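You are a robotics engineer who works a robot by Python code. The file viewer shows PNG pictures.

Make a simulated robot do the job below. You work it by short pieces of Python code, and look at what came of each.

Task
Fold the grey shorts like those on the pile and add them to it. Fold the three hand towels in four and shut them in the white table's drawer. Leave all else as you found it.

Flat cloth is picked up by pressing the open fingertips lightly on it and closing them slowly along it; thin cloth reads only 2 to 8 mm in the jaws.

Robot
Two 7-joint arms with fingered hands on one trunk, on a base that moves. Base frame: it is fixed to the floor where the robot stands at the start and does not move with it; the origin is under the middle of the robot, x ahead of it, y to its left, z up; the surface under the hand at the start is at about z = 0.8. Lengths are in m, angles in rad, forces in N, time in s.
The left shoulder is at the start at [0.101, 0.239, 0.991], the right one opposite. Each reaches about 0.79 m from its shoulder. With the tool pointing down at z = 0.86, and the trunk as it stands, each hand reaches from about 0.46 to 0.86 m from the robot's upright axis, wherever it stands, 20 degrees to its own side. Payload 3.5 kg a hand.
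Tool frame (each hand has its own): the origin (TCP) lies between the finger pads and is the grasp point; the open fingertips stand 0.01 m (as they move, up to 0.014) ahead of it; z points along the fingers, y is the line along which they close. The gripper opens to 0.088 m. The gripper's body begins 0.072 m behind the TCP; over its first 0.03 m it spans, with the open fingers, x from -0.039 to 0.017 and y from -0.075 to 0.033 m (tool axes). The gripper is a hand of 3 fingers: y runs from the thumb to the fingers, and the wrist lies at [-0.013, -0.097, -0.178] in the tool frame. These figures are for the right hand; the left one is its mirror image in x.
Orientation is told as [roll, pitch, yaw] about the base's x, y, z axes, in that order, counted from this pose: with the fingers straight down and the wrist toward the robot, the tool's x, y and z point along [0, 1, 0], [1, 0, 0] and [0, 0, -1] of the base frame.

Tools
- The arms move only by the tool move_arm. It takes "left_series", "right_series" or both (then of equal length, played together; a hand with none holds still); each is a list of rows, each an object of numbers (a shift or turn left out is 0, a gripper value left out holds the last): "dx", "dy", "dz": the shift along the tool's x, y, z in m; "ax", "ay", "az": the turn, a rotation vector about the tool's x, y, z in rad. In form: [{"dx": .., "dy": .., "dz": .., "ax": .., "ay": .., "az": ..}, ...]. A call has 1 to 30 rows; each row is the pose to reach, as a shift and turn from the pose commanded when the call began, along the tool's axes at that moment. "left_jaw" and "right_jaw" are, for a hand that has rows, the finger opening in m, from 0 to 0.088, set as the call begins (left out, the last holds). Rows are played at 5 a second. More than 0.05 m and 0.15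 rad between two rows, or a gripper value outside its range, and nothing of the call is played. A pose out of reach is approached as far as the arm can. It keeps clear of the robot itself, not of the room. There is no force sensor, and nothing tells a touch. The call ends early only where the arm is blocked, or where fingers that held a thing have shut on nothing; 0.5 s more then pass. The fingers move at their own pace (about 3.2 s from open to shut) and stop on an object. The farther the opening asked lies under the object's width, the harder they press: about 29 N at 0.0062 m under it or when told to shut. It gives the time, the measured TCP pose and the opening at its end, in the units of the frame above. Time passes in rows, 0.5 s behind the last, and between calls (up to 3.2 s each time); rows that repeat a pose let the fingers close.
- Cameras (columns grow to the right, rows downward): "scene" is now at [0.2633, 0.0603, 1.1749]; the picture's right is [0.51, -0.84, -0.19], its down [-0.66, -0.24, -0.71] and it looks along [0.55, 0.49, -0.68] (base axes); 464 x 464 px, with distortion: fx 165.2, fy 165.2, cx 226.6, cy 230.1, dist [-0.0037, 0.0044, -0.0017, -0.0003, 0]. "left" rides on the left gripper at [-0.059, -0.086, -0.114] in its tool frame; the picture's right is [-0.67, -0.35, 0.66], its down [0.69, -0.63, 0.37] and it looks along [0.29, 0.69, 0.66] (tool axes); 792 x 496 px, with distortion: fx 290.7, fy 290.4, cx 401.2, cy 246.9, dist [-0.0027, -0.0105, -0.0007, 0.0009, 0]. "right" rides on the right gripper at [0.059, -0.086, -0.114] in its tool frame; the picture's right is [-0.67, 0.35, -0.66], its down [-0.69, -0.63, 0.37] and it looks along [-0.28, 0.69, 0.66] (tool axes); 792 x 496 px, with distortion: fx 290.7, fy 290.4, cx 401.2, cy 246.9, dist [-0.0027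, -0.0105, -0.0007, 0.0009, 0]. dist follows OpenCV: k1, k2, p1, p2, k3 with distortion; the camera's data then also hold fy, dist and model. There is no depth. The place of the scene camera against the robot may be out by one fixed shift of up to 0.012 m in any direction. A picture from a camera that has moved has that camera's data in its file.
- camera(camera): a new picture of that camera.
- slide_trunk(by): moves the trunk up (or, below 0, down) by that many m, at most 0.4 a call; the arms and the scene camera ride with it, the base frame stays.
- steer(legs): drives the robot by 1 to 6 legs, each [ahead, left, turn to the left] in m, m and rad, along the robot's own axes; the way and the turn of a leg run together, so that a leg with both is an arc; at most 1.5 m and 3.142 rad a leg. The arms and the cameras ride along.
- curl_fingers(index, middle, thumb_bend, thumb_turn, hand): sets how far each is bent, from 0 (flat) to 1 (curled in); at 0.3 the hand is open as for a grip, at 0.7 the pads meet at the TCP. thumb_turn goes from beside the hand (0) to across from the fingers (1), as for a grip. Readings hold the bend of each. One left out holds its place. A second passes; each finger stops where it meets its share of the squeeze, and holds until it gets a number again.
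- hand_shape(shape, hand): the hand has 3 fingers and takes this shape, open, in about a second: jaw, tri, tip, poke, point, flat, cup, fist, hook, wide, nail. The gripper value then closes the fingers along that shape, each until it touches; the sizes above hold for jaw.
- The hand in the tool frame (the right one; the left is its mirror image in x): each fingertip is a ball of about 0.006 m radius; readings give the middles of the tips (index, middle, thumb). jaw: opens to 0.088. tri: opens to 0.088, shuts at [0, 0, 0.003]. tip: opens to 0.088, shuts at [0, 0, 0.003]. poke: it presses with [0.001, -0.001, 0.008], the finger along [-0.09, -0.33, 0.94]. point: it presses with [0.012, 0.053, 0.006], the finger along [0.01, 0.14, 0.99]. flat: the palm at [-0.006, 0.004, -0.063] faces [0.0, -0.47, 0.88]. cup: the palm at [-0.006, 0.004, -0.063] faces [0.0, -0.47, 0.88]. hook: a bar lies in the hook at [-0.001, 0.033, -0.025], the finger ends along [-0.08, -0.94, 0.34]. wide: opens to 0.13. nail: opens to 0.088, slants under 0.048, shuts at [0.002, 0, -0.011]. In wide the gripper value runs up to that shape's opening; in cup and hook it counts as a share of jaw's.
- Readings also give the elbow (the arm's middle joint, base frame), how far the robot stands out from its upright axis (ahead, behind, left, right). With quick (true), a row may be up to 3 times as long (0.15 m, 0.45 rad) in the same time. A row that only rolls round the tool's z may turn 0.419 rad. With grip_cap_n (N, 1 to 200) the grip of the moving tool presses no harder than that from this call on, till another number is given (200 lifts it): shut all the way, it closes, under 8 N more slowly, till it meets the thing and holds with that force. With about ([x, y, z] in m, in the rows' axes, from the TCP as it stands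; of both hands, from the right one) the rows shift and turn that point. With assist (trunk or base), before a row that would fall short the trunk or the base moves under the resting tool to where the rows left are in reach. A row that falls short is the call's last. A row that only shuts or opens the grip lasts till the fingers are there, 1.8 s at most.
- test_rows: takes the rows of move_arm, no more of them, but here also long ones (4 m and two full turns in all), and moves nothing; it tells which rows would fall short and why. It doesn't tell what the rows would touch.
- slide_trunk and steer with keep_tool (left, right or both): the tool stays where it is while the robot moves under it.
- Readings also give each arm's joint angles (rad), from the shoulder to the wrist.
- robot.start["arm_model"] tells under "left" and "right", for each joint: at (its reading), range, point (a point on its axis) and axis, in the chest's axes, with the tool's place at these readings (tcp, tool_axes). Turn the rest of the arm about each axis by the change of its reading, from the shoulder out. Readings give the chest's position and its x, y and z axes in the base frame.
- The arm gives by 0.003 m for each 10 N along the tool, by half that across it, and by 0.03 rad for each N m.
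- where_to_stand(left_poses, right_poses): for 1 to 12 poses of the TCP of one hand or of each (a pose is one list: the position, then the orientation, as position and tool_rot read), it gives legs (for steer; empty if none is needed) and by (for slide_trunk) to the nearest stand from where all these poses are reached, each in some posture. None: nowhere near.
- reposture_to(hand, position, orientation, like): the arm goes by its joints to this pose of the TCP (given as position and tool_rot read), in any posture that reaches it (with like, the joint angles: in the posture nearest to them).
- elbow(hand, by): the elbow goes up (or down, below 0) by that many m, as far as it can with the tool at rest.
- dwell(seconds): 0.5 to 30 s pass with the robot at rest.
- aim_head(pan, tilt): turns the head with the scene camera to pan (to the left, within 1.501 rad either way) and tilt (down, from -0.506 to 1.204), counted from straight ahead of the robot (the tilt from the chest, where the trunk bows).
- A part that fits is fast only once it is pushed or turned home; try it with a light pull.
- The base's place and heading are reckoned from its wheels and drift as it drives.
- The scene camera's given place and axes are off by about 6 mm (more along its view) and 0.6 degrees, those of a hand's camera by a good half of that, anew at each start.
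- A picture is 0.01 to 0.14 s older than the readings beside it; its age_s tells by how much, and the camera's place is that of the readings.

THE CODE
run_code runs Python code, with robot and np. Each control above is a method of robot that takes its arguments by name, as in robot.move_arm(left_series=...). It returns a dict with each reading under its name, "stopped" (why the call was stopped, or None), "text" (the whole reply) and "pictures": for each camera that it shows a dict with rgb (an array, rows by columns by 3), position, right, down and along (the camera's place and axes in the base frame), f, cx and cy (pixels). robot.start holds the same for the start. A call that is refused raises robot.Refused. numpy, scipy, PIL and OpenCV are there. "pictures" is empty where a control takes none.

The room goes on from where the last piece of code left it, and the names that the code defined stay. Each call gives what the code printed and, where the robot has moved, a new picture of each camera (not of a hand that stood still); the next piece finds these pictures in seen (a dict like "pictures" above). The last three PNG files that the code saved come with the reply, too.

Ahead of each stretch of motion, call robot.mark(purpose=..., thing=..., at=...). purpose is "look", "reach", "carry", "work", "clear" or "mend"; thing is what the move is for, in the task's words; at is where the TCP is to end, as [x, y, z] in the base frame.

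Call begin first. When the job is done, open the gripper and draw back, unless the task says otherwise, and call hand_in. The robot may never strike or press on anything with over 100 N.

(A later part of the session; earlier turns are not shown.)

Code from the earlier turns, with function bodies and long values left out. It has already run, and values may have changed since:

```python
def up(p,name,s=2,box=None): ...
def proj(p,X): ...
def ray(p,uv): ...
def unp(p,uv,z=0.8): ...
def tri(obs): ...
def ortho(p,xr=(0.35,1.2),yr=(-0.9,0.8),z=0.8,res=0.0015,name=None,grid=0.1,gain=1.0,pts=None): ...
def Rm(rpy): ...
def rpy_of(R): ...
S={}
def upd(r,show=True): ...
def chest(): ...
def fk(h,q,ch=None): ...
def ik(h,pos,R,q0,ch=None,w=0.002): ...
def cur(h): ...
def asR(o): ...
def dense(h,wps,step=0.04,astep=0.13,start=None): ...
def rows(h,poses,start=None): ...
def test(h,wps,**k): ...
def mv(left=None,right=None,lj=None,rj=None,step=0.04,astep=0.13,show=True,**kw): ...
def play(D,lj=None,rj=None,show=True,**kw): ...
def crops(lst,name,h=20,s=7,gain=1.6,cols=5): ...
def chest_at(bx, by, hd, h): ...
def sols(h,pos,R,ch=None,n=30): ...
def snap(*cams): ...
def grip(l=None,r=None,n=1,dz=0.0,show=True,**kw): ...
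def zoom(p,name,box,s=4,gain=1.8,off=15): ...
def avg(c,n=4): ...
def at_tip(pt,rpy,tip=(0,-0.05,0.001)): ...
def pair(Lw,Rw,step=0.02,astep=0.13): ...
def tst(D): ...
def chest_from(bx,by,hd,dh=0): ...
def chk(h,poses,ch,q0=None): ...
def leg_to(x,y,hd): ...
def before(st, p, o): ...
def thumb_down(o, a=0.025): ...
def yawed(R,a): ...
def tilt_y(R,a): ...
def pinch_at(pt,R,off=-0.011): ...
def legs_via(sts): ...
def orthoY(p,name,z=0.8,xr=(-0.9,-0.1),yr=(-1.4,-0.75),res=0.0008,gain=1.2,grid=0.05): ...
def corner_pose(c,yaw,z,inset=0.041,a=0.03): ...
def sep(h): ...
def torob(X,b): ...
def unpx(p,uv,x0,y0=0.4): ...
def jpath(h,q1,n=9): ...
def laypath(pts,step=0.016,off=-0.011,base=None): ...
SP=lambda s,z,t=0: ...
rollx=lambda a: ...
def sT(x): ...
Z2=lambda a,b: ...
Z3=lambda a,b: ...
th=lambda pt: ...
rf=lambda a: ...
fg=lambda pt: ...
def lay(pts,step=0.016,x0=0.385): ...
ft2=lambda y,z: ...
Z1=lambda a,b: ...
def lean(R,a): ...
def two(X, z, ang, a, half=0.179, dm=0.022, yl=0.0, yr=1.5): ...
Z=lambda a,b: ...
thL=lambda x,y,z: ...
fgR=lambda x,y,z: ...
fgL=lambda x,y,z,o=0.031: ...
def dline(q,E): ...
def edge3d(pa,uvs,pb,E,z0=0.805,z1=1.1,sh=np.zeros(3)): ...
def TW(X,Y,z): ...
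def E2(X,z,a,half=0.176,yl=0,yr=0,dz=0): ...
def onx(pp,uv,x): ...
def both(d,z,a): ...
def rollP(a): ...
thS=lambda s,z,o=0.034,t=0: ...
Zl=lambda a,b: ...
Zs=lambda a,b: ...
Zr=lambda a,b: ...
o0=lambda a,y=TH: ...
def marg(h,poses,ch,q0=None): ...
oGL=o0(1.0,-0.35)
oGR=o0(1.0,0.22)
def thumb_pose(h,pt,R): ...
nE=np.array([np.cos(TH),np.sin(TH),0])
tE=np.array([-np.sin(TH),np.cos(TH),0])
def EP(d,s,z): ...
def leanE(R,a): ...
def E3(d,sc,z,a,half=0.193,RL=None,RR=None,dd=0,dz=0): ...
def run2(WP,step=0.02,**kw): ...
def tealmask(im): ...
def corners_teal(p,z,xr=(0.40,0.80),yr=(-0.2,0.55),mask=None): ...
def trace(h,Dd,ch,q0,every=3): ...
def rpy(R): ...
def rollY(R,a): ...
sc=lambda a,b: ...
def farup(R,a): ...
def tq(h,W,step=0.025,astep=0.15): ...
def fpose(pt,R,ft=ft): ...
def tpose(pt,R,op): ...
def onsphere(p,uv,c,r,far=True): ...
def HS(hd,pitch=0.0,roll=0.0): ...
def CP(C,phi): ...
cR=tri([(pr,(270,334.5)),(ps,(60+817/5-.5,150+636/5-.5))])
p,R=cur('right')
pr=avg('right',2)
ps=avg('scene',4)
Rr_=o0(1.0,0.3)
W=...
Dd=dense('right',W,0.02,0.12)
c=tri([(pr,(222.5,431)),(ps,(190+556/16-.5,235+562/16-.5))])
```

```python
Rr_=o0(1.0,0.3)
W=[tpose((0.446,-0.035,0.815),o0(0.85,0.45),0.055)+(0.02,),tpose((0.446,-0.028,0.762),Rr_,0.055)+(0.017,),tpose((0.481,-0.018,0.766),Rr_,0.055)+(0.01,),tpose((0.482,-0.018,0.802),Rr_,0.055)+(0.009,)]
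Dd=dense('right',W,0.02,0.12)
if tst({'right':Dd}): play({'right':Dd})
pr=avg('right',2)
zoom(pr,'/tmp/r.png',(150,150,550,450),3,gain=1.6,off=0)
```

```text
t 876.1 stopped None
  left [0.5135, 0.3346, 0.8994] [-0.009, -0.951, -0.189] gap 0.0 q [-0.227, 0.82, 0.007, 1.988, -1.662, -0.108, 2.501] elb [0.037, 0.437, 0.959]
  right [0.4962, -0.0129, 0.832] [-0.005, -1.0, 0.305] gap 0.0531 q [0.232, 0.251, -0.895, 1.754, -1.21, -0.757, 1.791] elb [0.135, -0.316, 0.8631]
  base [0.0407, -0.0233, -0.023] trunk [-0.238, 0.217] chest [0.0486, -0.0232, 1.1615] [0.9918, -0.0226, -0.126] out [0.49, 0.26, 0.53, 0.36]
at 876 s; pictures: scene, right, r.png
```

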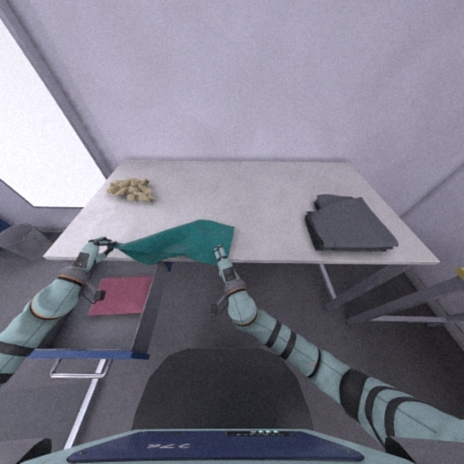

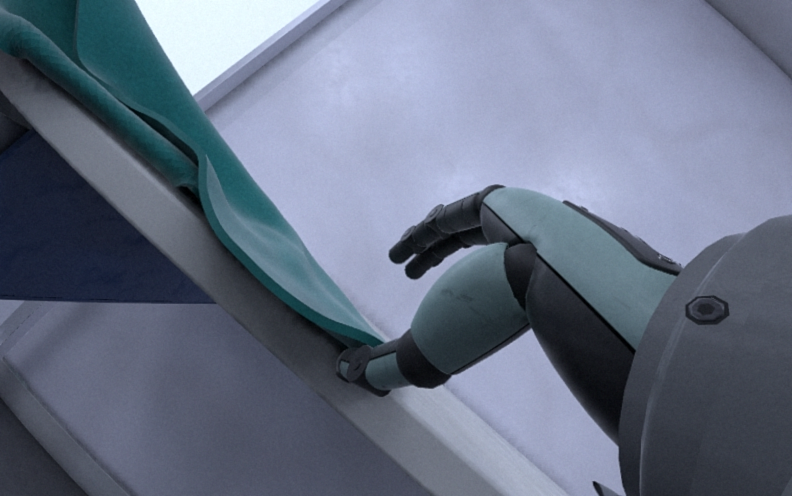

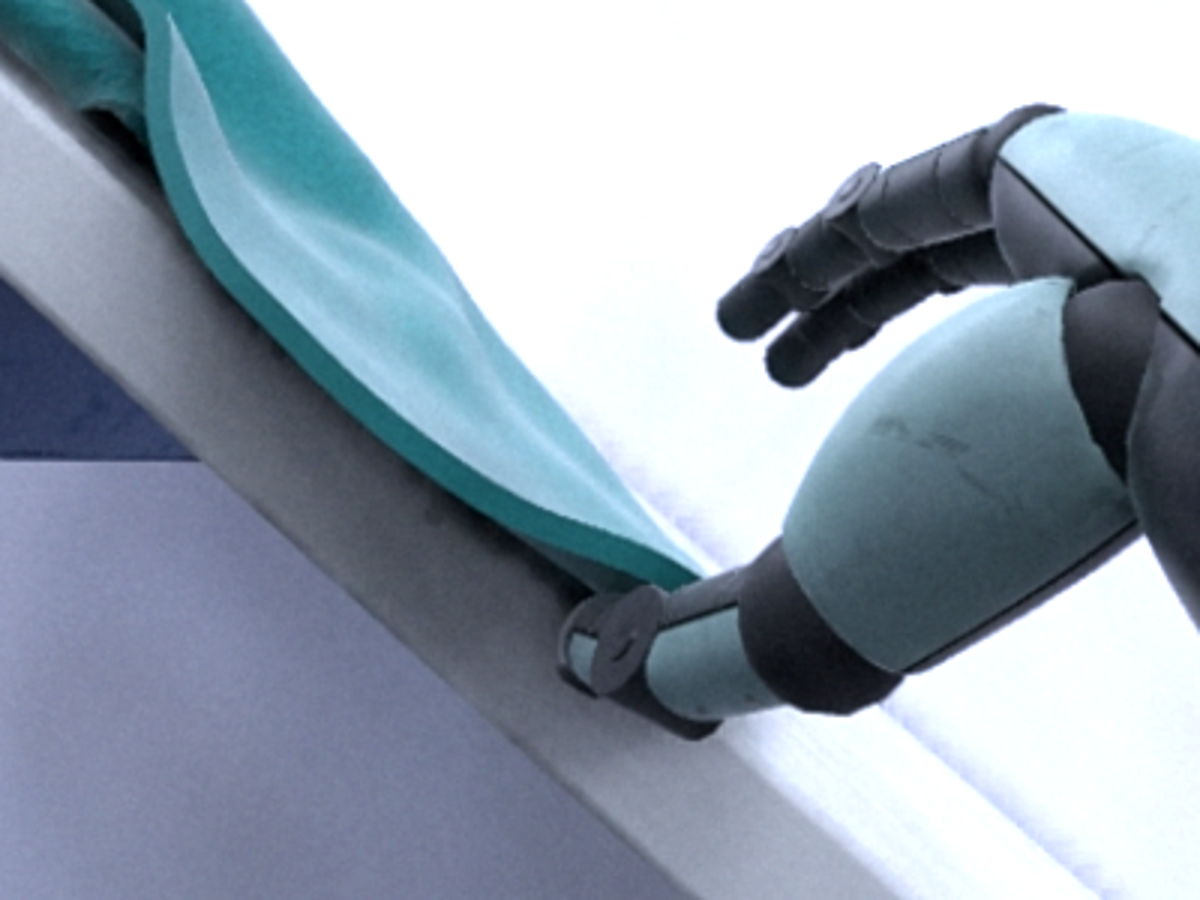

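```python
p,R=cur('right')
tgt=tpose((0.483,-0.017,0.811),Rr_,0.003)
Dd=[(p+(tgt[0]-p)*(i+1)/11,Rr_) for i in range(11)]
play({'right':Dd},rj=0.0)
print(sep('right'),sep('left'))
pr=avg('right',2)
zoom(pr,'/tmp/r.png',(200,150,550,420),3,gain=1.6,off=0)
print(oGL.round(2),oGR.round(2),nE,tE)
```

```text
t 878.8 stopped None
  left [0.5136, 0.3346, 0.8994] [-0.009, -0.951, -0.189] gap 0.0 q [-0.227, 0.82, 0.007, 1.988, -1.662, -0.108, 2.501] elb [0.037, 0.437, 0.959]
  right [0.4858, -0.0159, 0.819] [-0.005, -1.0, 0.307] gap 0.0 q [0.206, 0.262, -0.913, 1.737, -1.278, -0.768, 1.864] elb [0.127, -0.32, 0.863]
  base [0.0407, -0.0233, -0.023] trunk [-0.238, 0.217] chest [0.0487, -0.0232, 1.1615] [0.9918, -0.0226, -0.126] out [0.48, 0.26, 0.53, 0.36]
(0.0131, -0.0044) (0.0078, -0.004)
[[ 0.34  0.51  0.79]
 [ 0.94 -0.19 -0.29]
 [ 0.    0.84 -0.54]] [[-0.22  0.53  0.82]
 [ 0.98  0.12  0.18]
 [ 0.    0.84 -0.54]] [ 0.99875026 -0.04997917  0.        ] [0.04997917 0.99875026 0.        ]
at 879 s; pictures: scene, right, r.png
```

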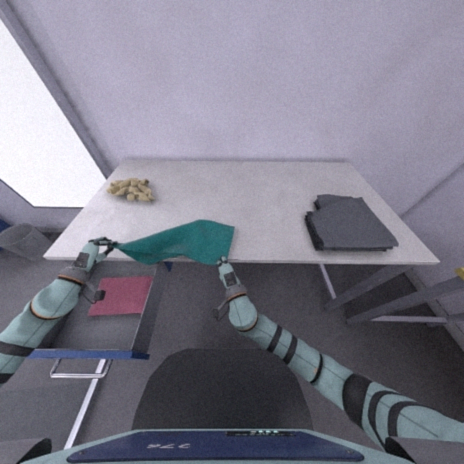

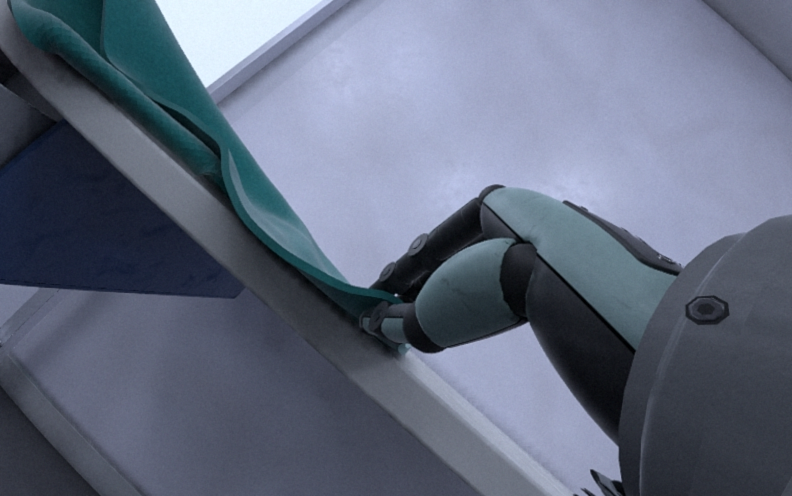

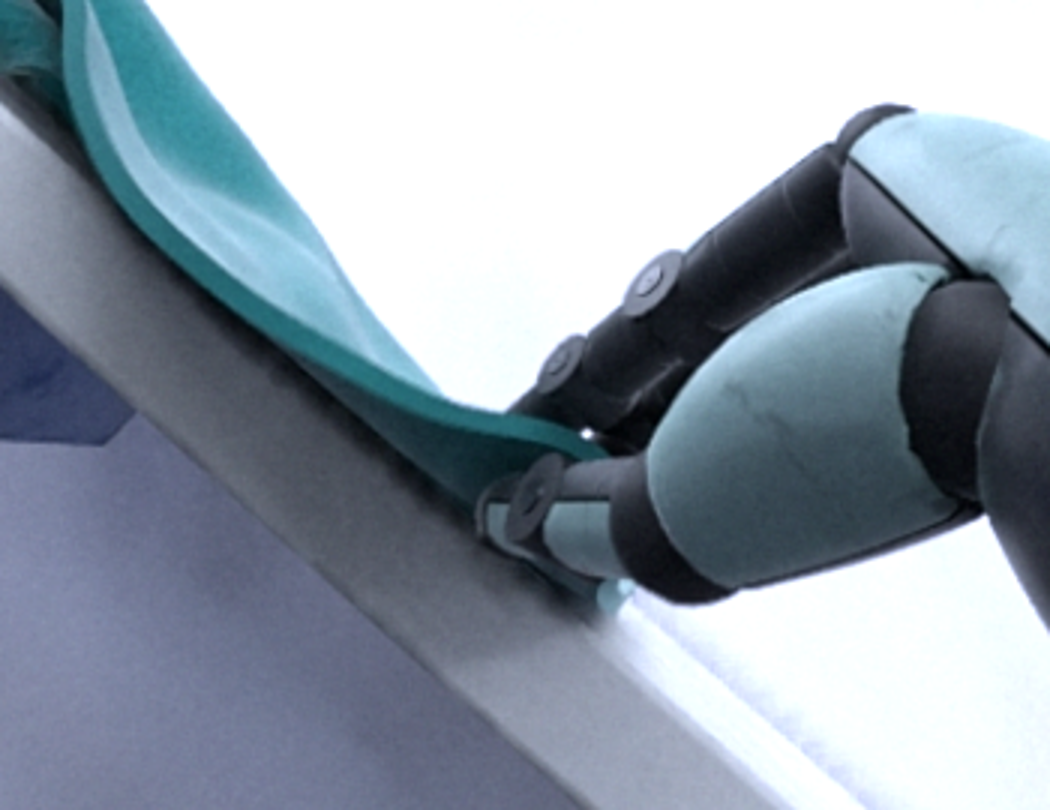

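```python
RL=o0(1.0,-0.17);RR=o0(1.0,0.35)
WP=[E3(0.02,0.175,0.90,0.05,0.183,RL,RR,dz=0.025),E3(0.05,0.19,1.03,0.2,0.192,RL,RR),E3(0.055,0.2,1.125,0.35,0.197,RL,RR)]
D=pair([w[0] for w in WP],[w[1] for w in WP],0.02)
trace('left',D['left'],None,S['left_joint angles'],5);trace('right',D['right'],None,S['right_joint angles'],5)
robot.mark(purpose='work',thing='teal hand towel',at=WP[-1][0][0].round(3).tolist())
print(run2(WP,0.02));print(sep('left'),sep('right'))
```

```text
[0.52  0.34  0.906] 0.0 m0.55 [-0.2   0.79  0.05  1.97 -1.66 -0.04  2.46] [0.04 0.43 0.95]
   [0.547 0.362 0.954] 0.0 m0.53 [-0.12  1.2  -0.09  1.98 -0.94 -0.32  2.23] [0.08 0.49 1.04]
   [0.567 0.376 1.019] 0.0 m0.51 [-0.07  1.57 -0.11  2.   -0.55 -0.37  2.26] [0.12 0.52 1.15]
   [0.576 0.39  1.108] 0.0 m0.40 [-0.76  1.86  0.72  1.9   0.29 -0.18  1.68] [0.12 0.5  1.25]
   [0.577 0.393 1.127] 0.0 m0.23 [-0.92  1.87  0.95  1.87  0.93 -0.19  1.07] [0.12 0.5  1.25]
min marg 0.23 maxerr 0.000
   [ 0.495 -0.014  0.834] 0.0 m0.66 [ 0.24  0.26 -0.89  1.76 -1.17 -0.75  1.77] [ 0.14 -0.32  0.86]
   [ 0.529 -0.007  0.916] 0.0 m0.56 [ 0.43  0.3  -0.84  1.95 -0.54 -0.89  1.36] [ 0.2  -0.33  0.88]
   [ 0.548 -0.005  1.013] 0.0 m0.42 [ 0.64  0.25 -0.7   2.09  0.01 -1.24  1.16] [ 0.26 -0.3   0.91]
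   [ 0.556 -0.     1.108] 0.0 m0.41 [ 0.88  0.08 -0.46  2.1   0.45 -1.7   1.11] [ 0.31 -0.24  0.95]
   [5.570e-01 1.000e-03 1.127e+00] 0.0 m0.43 [ 0.94  0.04 -0.4   2.08  0.52 -1.8   1.12] [ 0.32 -0.23  0.97]
min marg 0.40 maxerr 0.000
t 883.0 stopped None
  left [0.577, 0.393, 1.1273] [-0.051, -0.653, -0.133] gap 0.0 q [0.353, 0.983, 0.48, 1.969, -2.436, 1.279, 2.89] elb [0.189, 0.464, 1.012]
  right [0.5574, -0.0017, 1.1269] [0.176, -0.67, 0.213] gap 0.0 q [1.025, 0.237, -0.524, 2.117, 0.625, -1.822, 1.354] elb [0.349, -0.277, 0.994]
  base [0.0407, -0.0233, -0.023] trunk [-0.238, 0.217] chest [0.0504, -0.0229, 1.1613] [0.9915, -0.0226, -0.1278] out [0.54, 0.26, 0.56, 0.32]
True
(0.0078, -0.004) (0.01, -0.0051)
at 883 s; pictures: scene, right, left
```

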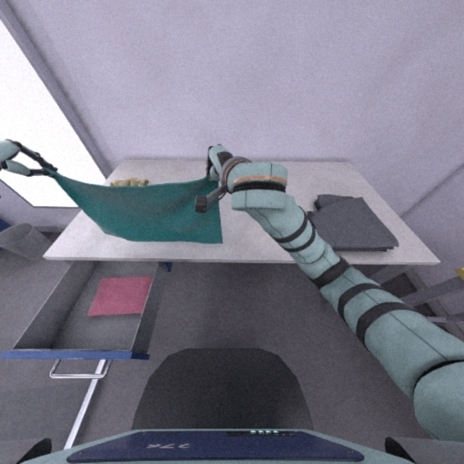

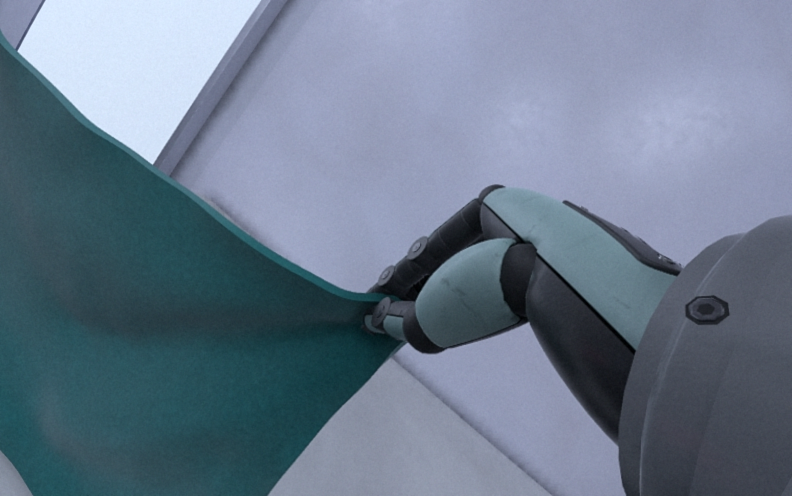

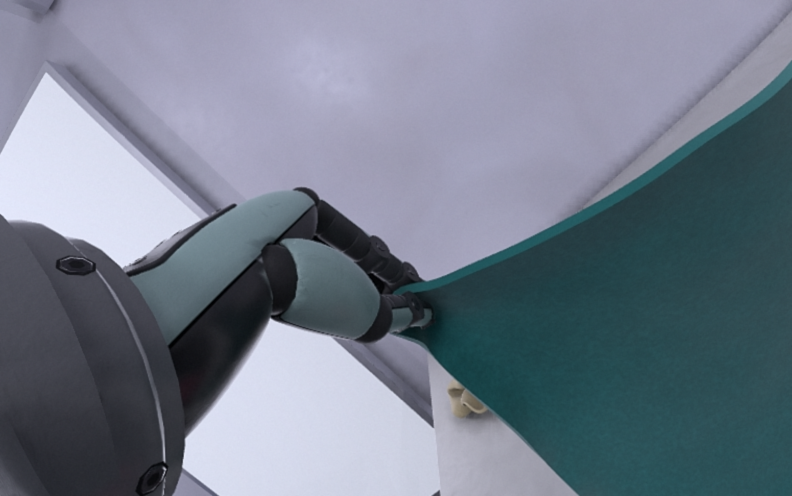

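```python
ps=avg('scene',4)
zoom(ps,'/tmp/s.png',(20,140,250,270),5,gain=1.9,off=10)
h=0.204
WP1=[E3(0.0,0.2,1.115,0.35,0.201,RL,RR),E3(-0.035,0.2,1.10,0.35,h,RL,RR),E3(-0.04,0.2,1.065,0.35,h,RL,RR)]
WP2=[E3(0.03,0.2,1.04,0.42,h,RL,RR),E3(0.11,0.2,1.005,0.5,h,RL,RR),E3(0.19,0.2,0.955,0.55,h,RL,RR)]
WP3=[E3(0.165,0.2,0.94,0.45,h,RL,RR),E3(0.10,0.2,0.925,0.3,h,RL,RR),E3(0.05,0.2,0.885,0.15,h,RL,RR),E3(0.024,0.2,0.848,0.05,h,RL,RR),E3(0.022,0.2,0.83,0.0,h,RL,RR)]
WP=WP1+WP2+WP3
D=pair([w[0] for w in WP],[w[1] for w in WP],0.02)
trace('left',D['left'],None,S['left_joint angles'],4);trace('right',D['right'],None,S['right_joint angles'],0);print(tst(D))
```

```text
[0.559 0.395 1.124] 0.0 m0.13 [ 0.29  0.97  0.53  2.01 -2.42  1.29  2.88] [0.17 0.46 1.  ]
   [0.488 0.405 1.102] 0.0 m0.19 [ 0.05  0.87  0.75  2.19 -2.33  1.32  2.81] [0.11 0.46 0.98]
   [0.518 0.403 1.054] 0.0 m0.24 [ 0.08  0.81  0.61  2.11 -2.39  1.24  2.77] [0.12 0.44 0.96]
   [0.585 0.4   1.028] 0.0 m0.24 [ 0.28  0.83  0.41  1.88 -2.47  1.21  2.76] [0.17 0.44 0.97]
   [0.649 0.397 0.996] 0.0 m0.30 [ 0.48  0.81  0.26  1.61 -2.5   1.16  2.7 ] [0.23 0.42 0.98]
   [0.713 0.394 0.956] 0.0 m0.38 [ 0.68  0.73  0.16  1.26 -2.48  1.05  2.57] [0.28 0.39 0.99]
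   [0.655 0.397 0.934] 0.0 m0.49 [ 0.39  0.63  0.31  1.54 -2.37  0.88  2.51] [0.21 0.39 0.93]
   [0.597 0.399 0.907] 0.0 m0.72 [ 0.16  0.51  0.4   1.69 -2.11  0.72  2.28] [0.14 0.37 0.9 ]
   [0.555 0.402 0.863] 0.0 m0.73 [ 0.05  0.33  0.5   1.65 -1.68  0.7   1.7 ] [0.1  0.32 0.88]
   [0.544 0.402 0.833] 0.0 m0.63 [ 0.07  0.23  0.58  1.53 -1.49  0.82  1.32] [0.1  0.3  0.87]
min marg 0.13 maxerr 0.000
min marg 0.12 maxerr 0.000
True
at 887 s; pictures: scene, s.png
```

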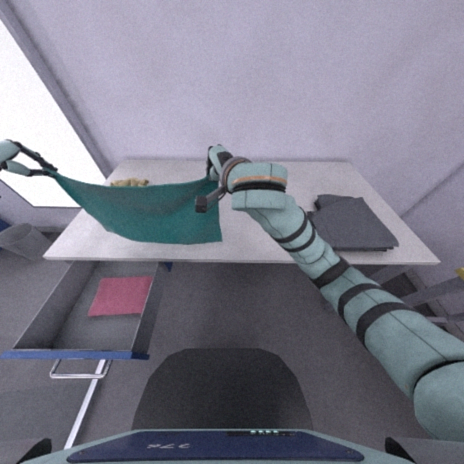

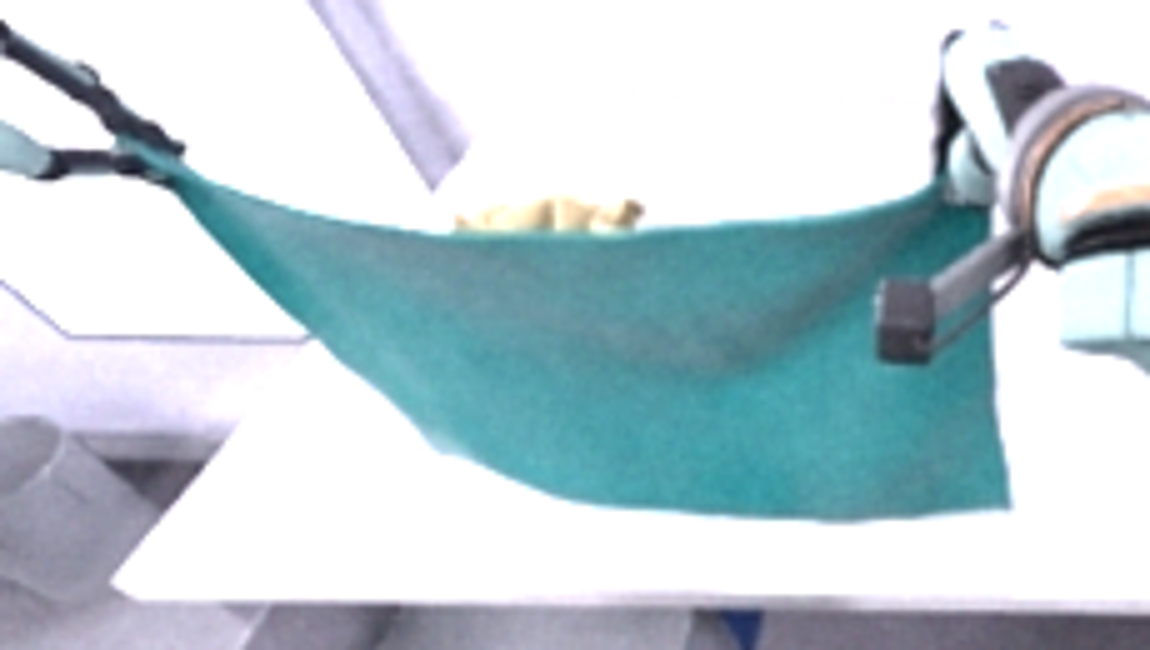

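```python
robot.mark(purpose='work',thing='teal hand towel',at=WP1[-1][0][0].round(3).tolist())
print(run2(WP1,0.014));print(sep('left'),sep('right'))
```

```text
t 889.9 stopped None
  left [0.4822, 0.4047, 1.0667] [-0.051, -0.653, -0.133] gap 0.0 q [-0.012, 0.773, 0.738, 2.22, -2.332, 1.267, 2.751] elb [0.09, 0.439, 0.955]
  right [0.461, -0.0009, 1.0674] [0.169, -0.667, 0.222] gap 0.0 q [0.846, 0.265, -0.784, 2.41, 0.508, -2.025, 1.58] elb [0.3101, -0.294, 0.949]
  base [0.0407, -0.0233, -0.023] trunk [-0.238, 0.217] chest [0.0492, -0.0229, 1.1615] [0.9917, -0.0226, -0.1265] out [0.45, 0.26, 0.55, 0.34]
True
(0.0078, -0.004) (0.01, -0.0051)
at 890 s; pictures: scene, right, left
```

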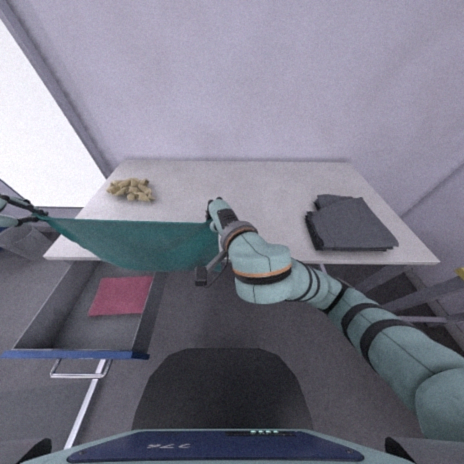

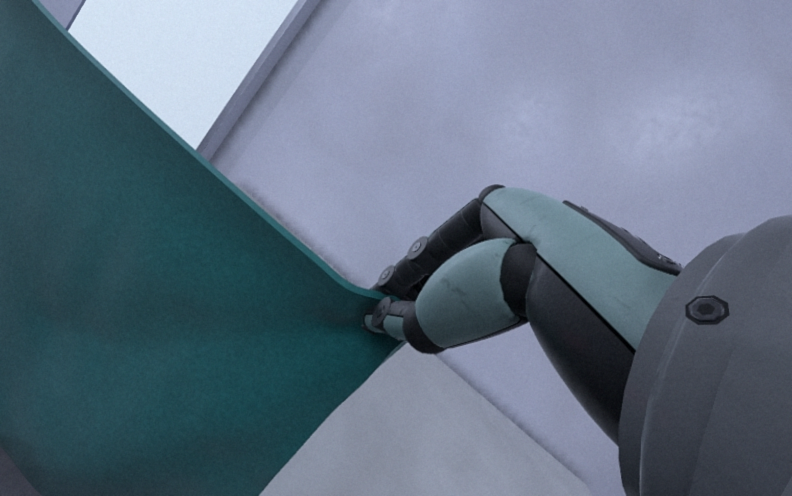

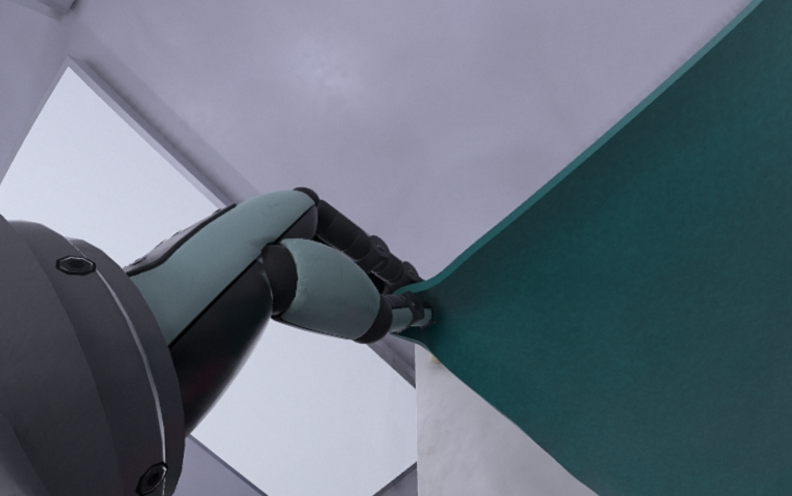

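```python
ps=avg('scene',4)
zoom(ps,'/tmp/s.png',(0,170,250,310),4.6,gain=1.9,off=10)
```

```text
at 892 s; pictures: s.png
```

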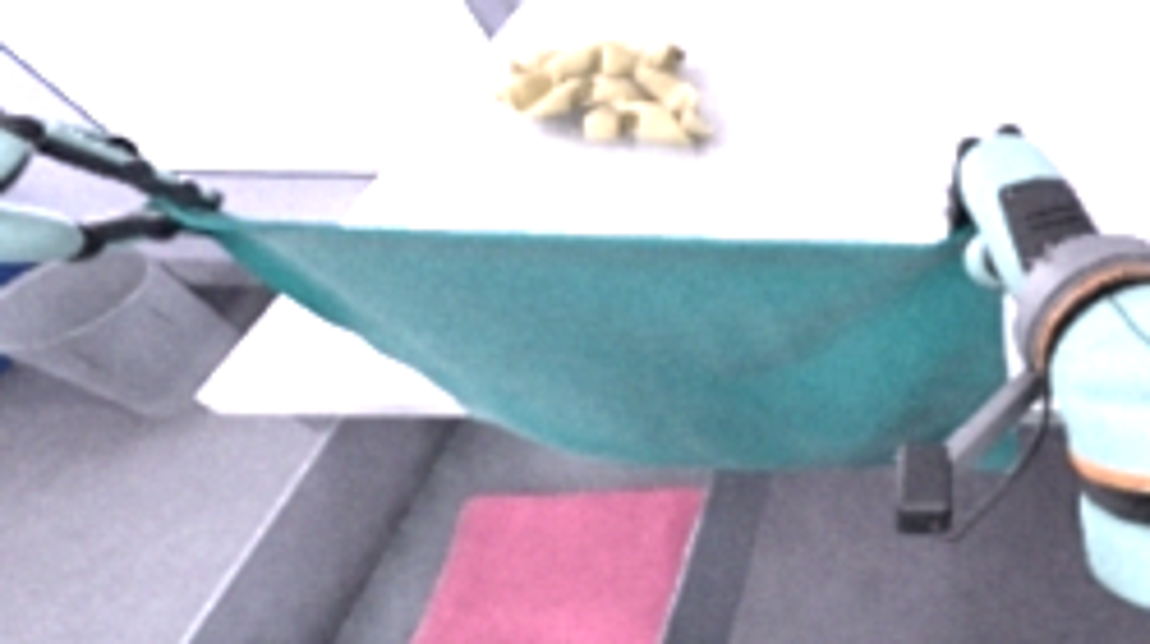

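```python
ps=avg('scene',10)
zoom(ps,'/tmp/s.png',(75,235,145,280),15,gain=2.2,off=20)
Gl=cur('left')[0]
for uv in [(100,258),(104,261),(110,264),(125,269),(150,271.5)]:
    print(uv,[unp(ps,uv,z)[0].round(3).tolist() for z in (0.785,0.80,0.81)])
```

```text
(100, 258) [[0.527, 0.458, 0.785], [0.518, 0.445, 0.8], [0.512, 0.436, 0.81]]
(104, 261) [[0.514, 0.436, 0.785], [0.505, 0.424, 0.8], [0.499, 0.416, 0.81]]
(110, 264) [[0.5, 0.408, 0.785], [0.492, 0.396, 0.8], [0.486, 0.389, 0.81]]
(125, 269) [[0.478, 0.344, 0.785], [0.471, 0.334, 0.8], [0.466, 0.327, 0.81]]
(150, 271.5) [[0.466, 0.248, 0.785], [0.459, 0.241, 0.8], [0.454, 0.236, 0.81]]
at 894 s; pictures: s.png
```

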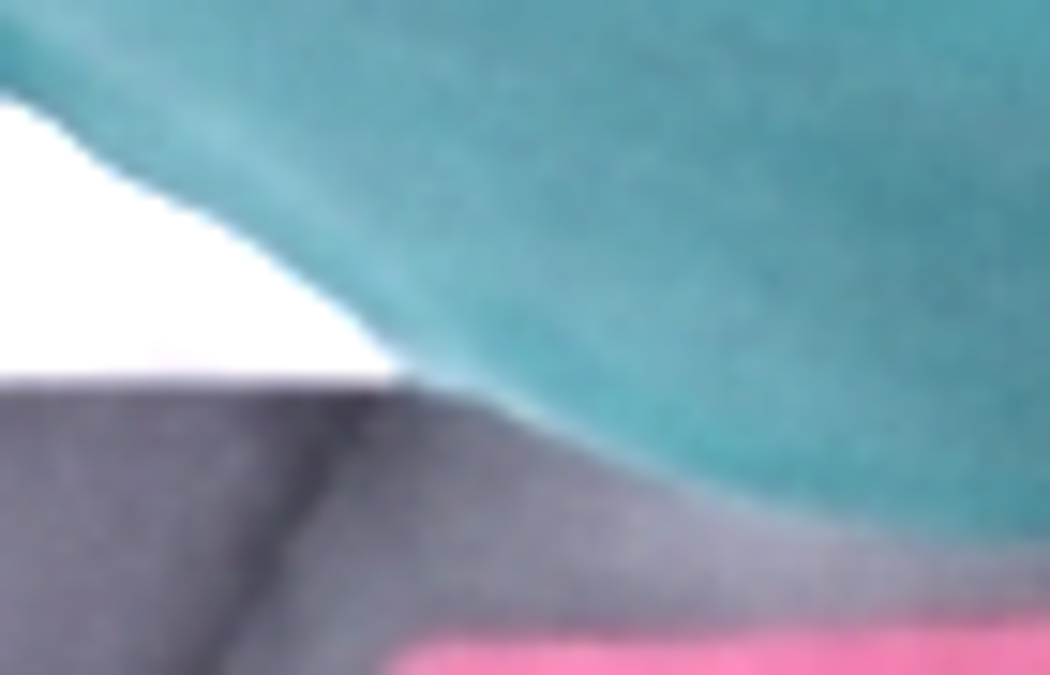

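```python
h=0.204
WP2=[E3(-0.02,0.2,1.054,0.37,h,RL,RR),E3(0.03,0.2,1.037,0.42,h,RL,RR),E3(0.11,0.2,1.005,0.5,h,RL,RR),E3(0.19,0.2,0.955,0.55,h,RL,RR)]
robot.mark(purpose='work',thing='teal hand towel',at=WP2[-1][0][0].round(3).tolist())
print(run2(WP2,0.014));print(sep('left'),sep('right'))
ps=avg('scene',4)
zoom(ps,'/tmp/s.png',(50,170,270,300),5,gain=1.7,off=10)
ortho(ps,(0.42,0.8),(-0.1,0.55),0.803,0.0007,'/tmp/o.png',grid=0.05)
```

```text
t 898.3 stopped None
  left [0.7138, 0.3948, 0.9552] [-0.072, -0.456, -0.113] gap 0.0 q [0.663, 0.735, 0.161, 1.286, -2.491, 1.045, 2.594] elb [0.278, 0.393, 0.989]
  right [0.6941, -0.0127, 0.9556] [0.229, -0.475, 0.192] gap 0.0 q [1.091, 0.41, -0.806, 1.44, 0.527, -1.004, 1.274] elb [0.36, -0.316, 1.019]
  base [0.0407, -0.0233, -0.023] trunk [-0.238, 0.217] chest [0.0519, -0.0233, 1.1612] [0.9914, -0.0225, -0.1291] out [0.69, 0.26, 0.53, 0.36]
True
(0.0078, -0.004) (0.0095, -0.0053)
at 899 s; pictures: scene, right, left, s.png, o.png
```

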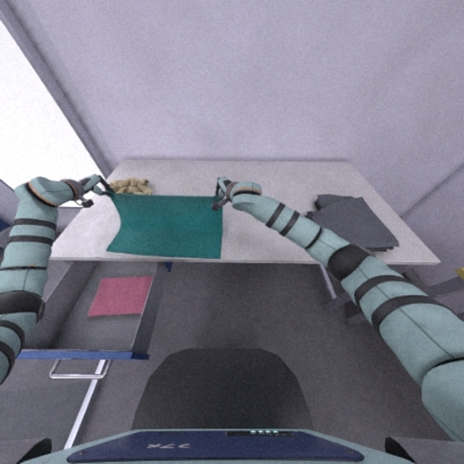

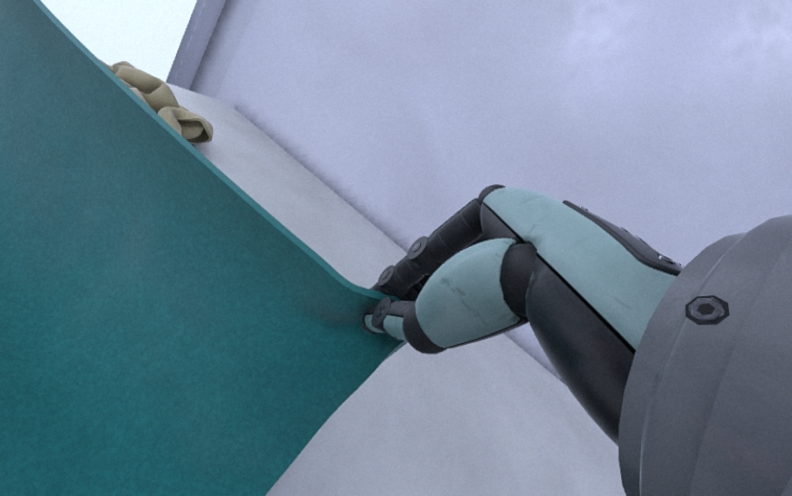

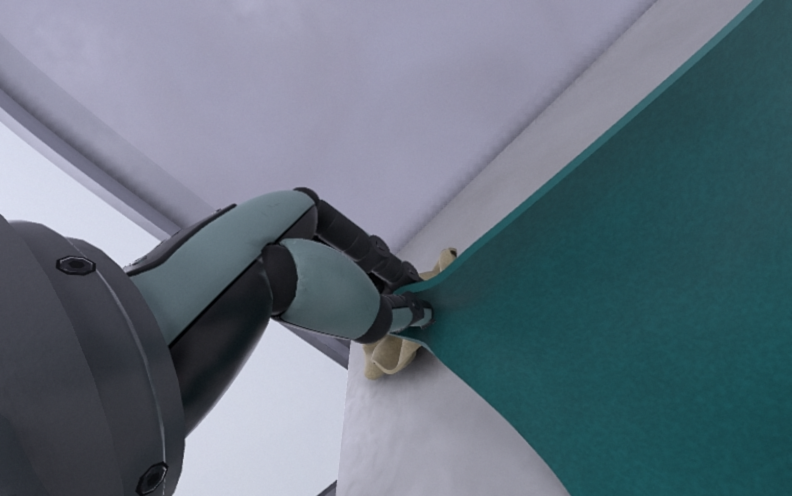

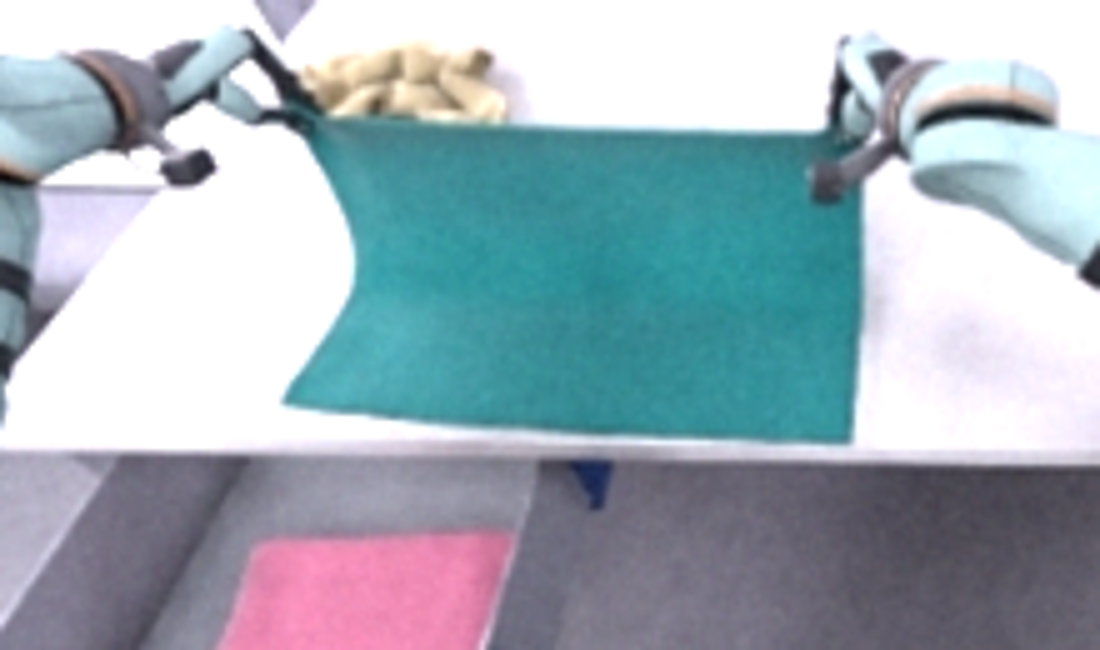

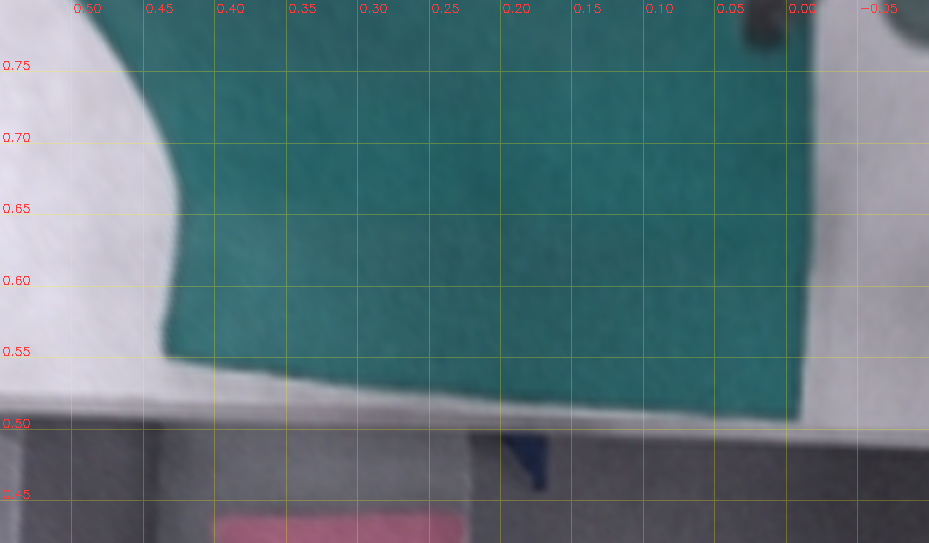

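```python
h=0.204;sc=0.207
WP3=[E3(0.167,0.201,0.94,0.45,h,RL,RR,dd=0.002),E3(0.105,0.204,0.925,0.3,h,RL,RR,dd=0.006),E3(0.058,sc,0.885,0.15,h,RL,RR,dd=0.009),E3(0.034,sc,0.85,0.05,h,RL,RR,dd=0.01),E3(0.031,sc,0.832,0.0,h,RL,RR,dd=0.01)]
robot.mark(purpose='work',thing='teal hand towel',at=WP3[-1][0][0].round(3).tolist())
print(run2(WP3,0.014));print(sep('left'),sep('right'))
ps=avg('scene',4);pl=avg('left',2);pr=avg('right',2)
ortho(ps,(0.42,0.8),(-0.1,0.55),0.806,0.0007,'/tmp/o.png',grid=0.05)
zoom(pl,'/tmp/l.png',(300,100,792,450),2.4,gain=1.7,off=0)
zoom(pr,'/tmp/r.png',(0,100,492,450),2.4,gain=1.7,off=0)
```

```text
t 902.9 stopped None
  left [0.5616, 0.4087, 0.836] [-0.003, -0.997, -0.169] gap 0.0 q [0.098, 0.283, 0.546, 1.485, -1.442, 0.778, 1.332] elb [0.115, 0.312, 0.872]
  right [0.5216, 0.0032, 0.8352] [0.003, -0.995, 0.344] gap 0.0 q [0.443, 0.323, -1.033, 1.686, -1.026, -0.899, 1.904] elb [0.198, -0.329, 0.883]
  base [0.0407, -0.0233, -0.023] trunk [-0.238, 0.217] chest [0.0494, -0.0234, 1.1612] [0.9917, -0.0225, -0.1268] out [0.53, 0.26, 0.54, 0.37]
True
(0.0078, -0.004) (0.0098, -0.0047)
at 903 s; pictures: scene, right, left, o.png, l.png, r.png
```

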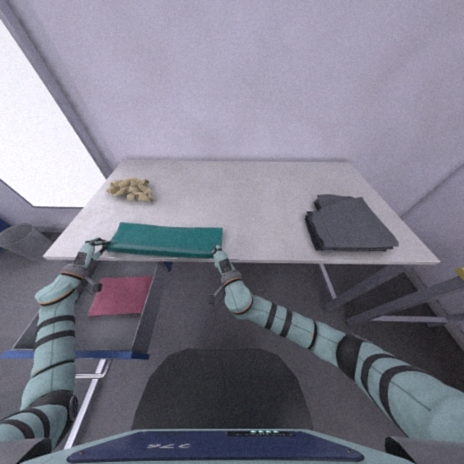

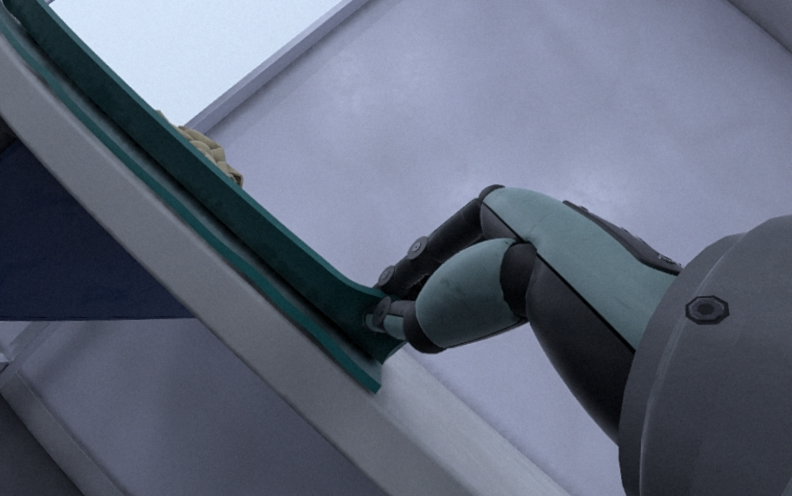

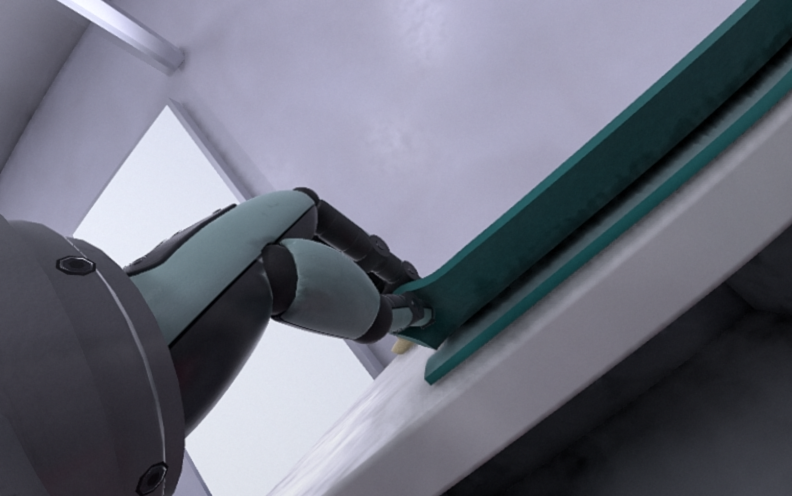

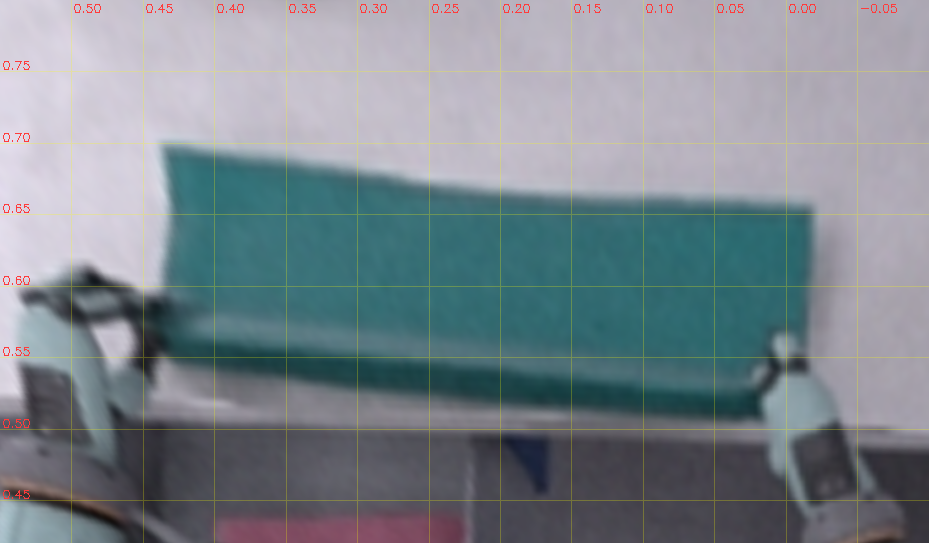

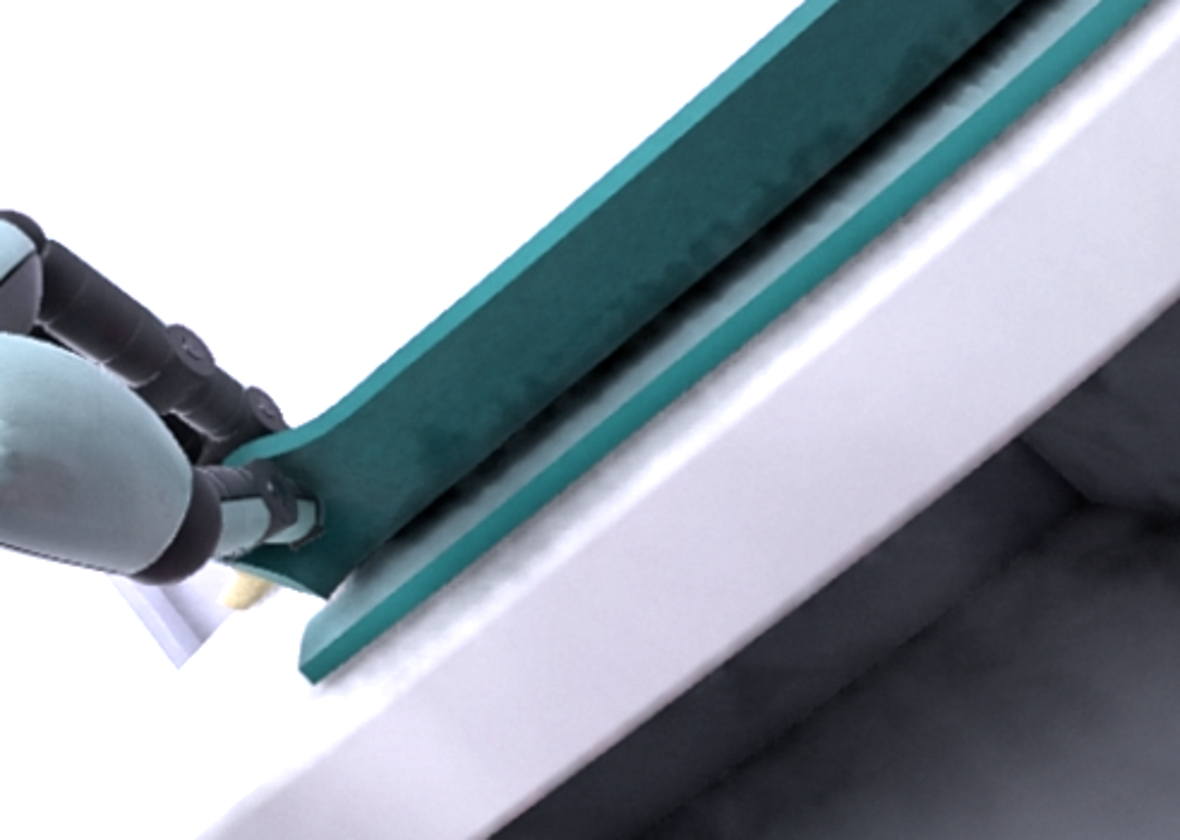

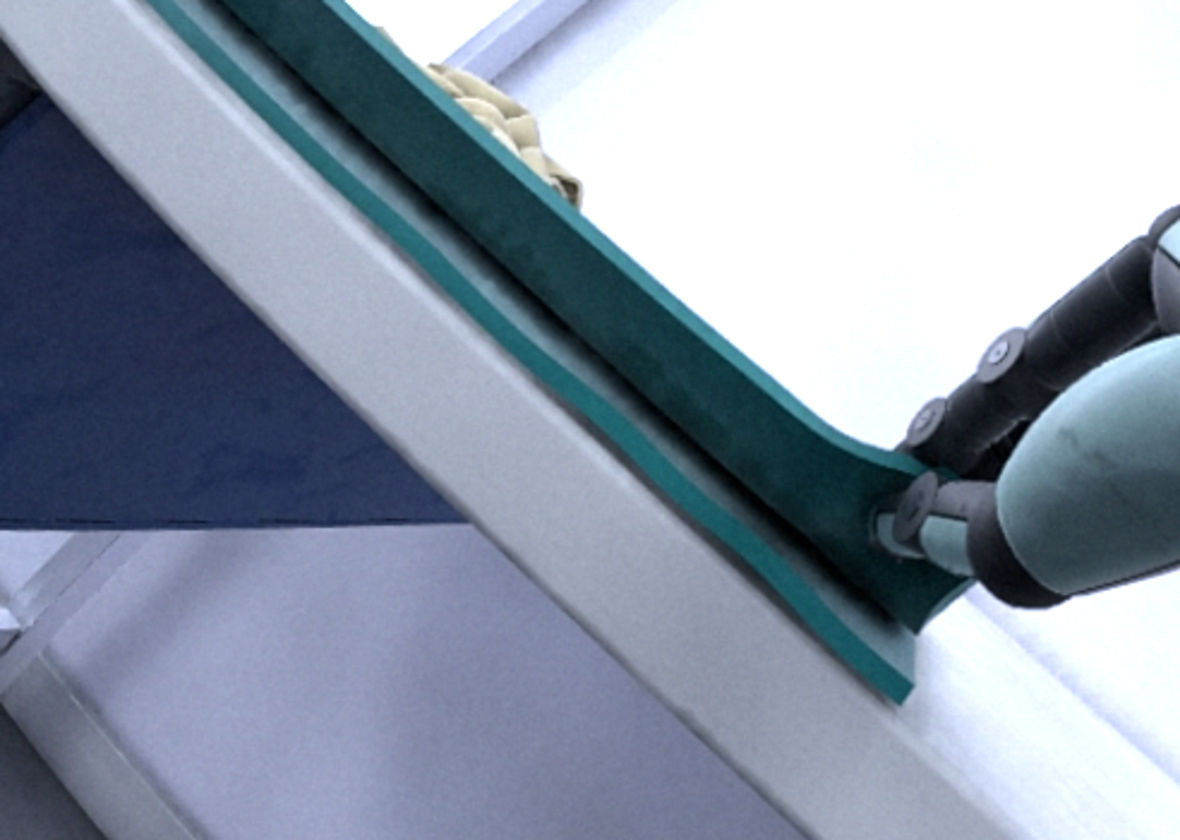

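```python
robot.mark(purpose='clear',thing='teal hand towel',at=[0.49,0.41,0.85])
grip(l=0.028,r=0.028,n=4,show=False)
pL,RL_=cur('left');pR,RR_=cur('right')
D=pair([(pL-0.035*nE+0.005*tE,RL_,0.012),(pL-0.06*nE+0.01*tE+[0,0,0.03],o0(0.9,-0.3),0.02)],[(pR-0.03*nE-0.008*tE,RR_,0.012),(pR-0.045*nE-0.03*tE+[0,0,0.03],o0(0.85,0.45),0.02)])
if tst(D): play(D)
ps=avg('scene',6);pl=avg('left',2);pr=avg('right',2)
ortho(ps,(0.42,0.8),(-0.1,0.55),0.806,0.0007,'/tmp/o.png',grid=0.05)
zoom(pl,'/tmp/l.png',(300,100,792,450),2.4,gain=1.7,off=0)
zoom(pr,'/tmp/r.png',(0,50,492,450),2.4,gain=1.7,off=0)
```

```text
t 906.1 stopped None
  left [0.5023, 0.4225, 0.866] [0.003, -0.892, -0.304] gap 0.0283 q [-0.089, 0.456, 0.529, 1.665, -1.473, 0.866, 1.555] elb [0.059, 0.362, 0.895]
  right [0.4753, -0.0252, 0.8647] [0.003, -0.845, 0.452] gap 0.0292 q [0.417, 0.527, -1.035, 2.049, -0.578, -0.922, 1.555] elb [0.19, -0.388, 0.9]
  base [0.0407, -0.0233, -0.023] trunk [-0.238, 0.217] chest [0.0489, -0.0236, 1.161] [0.9917, -0.0226, -0.1266] out [0.48, 0.26, 0.58, 0.43]
at 906 s; pictures: scene, right, left, o.png, l.png, r.png
```

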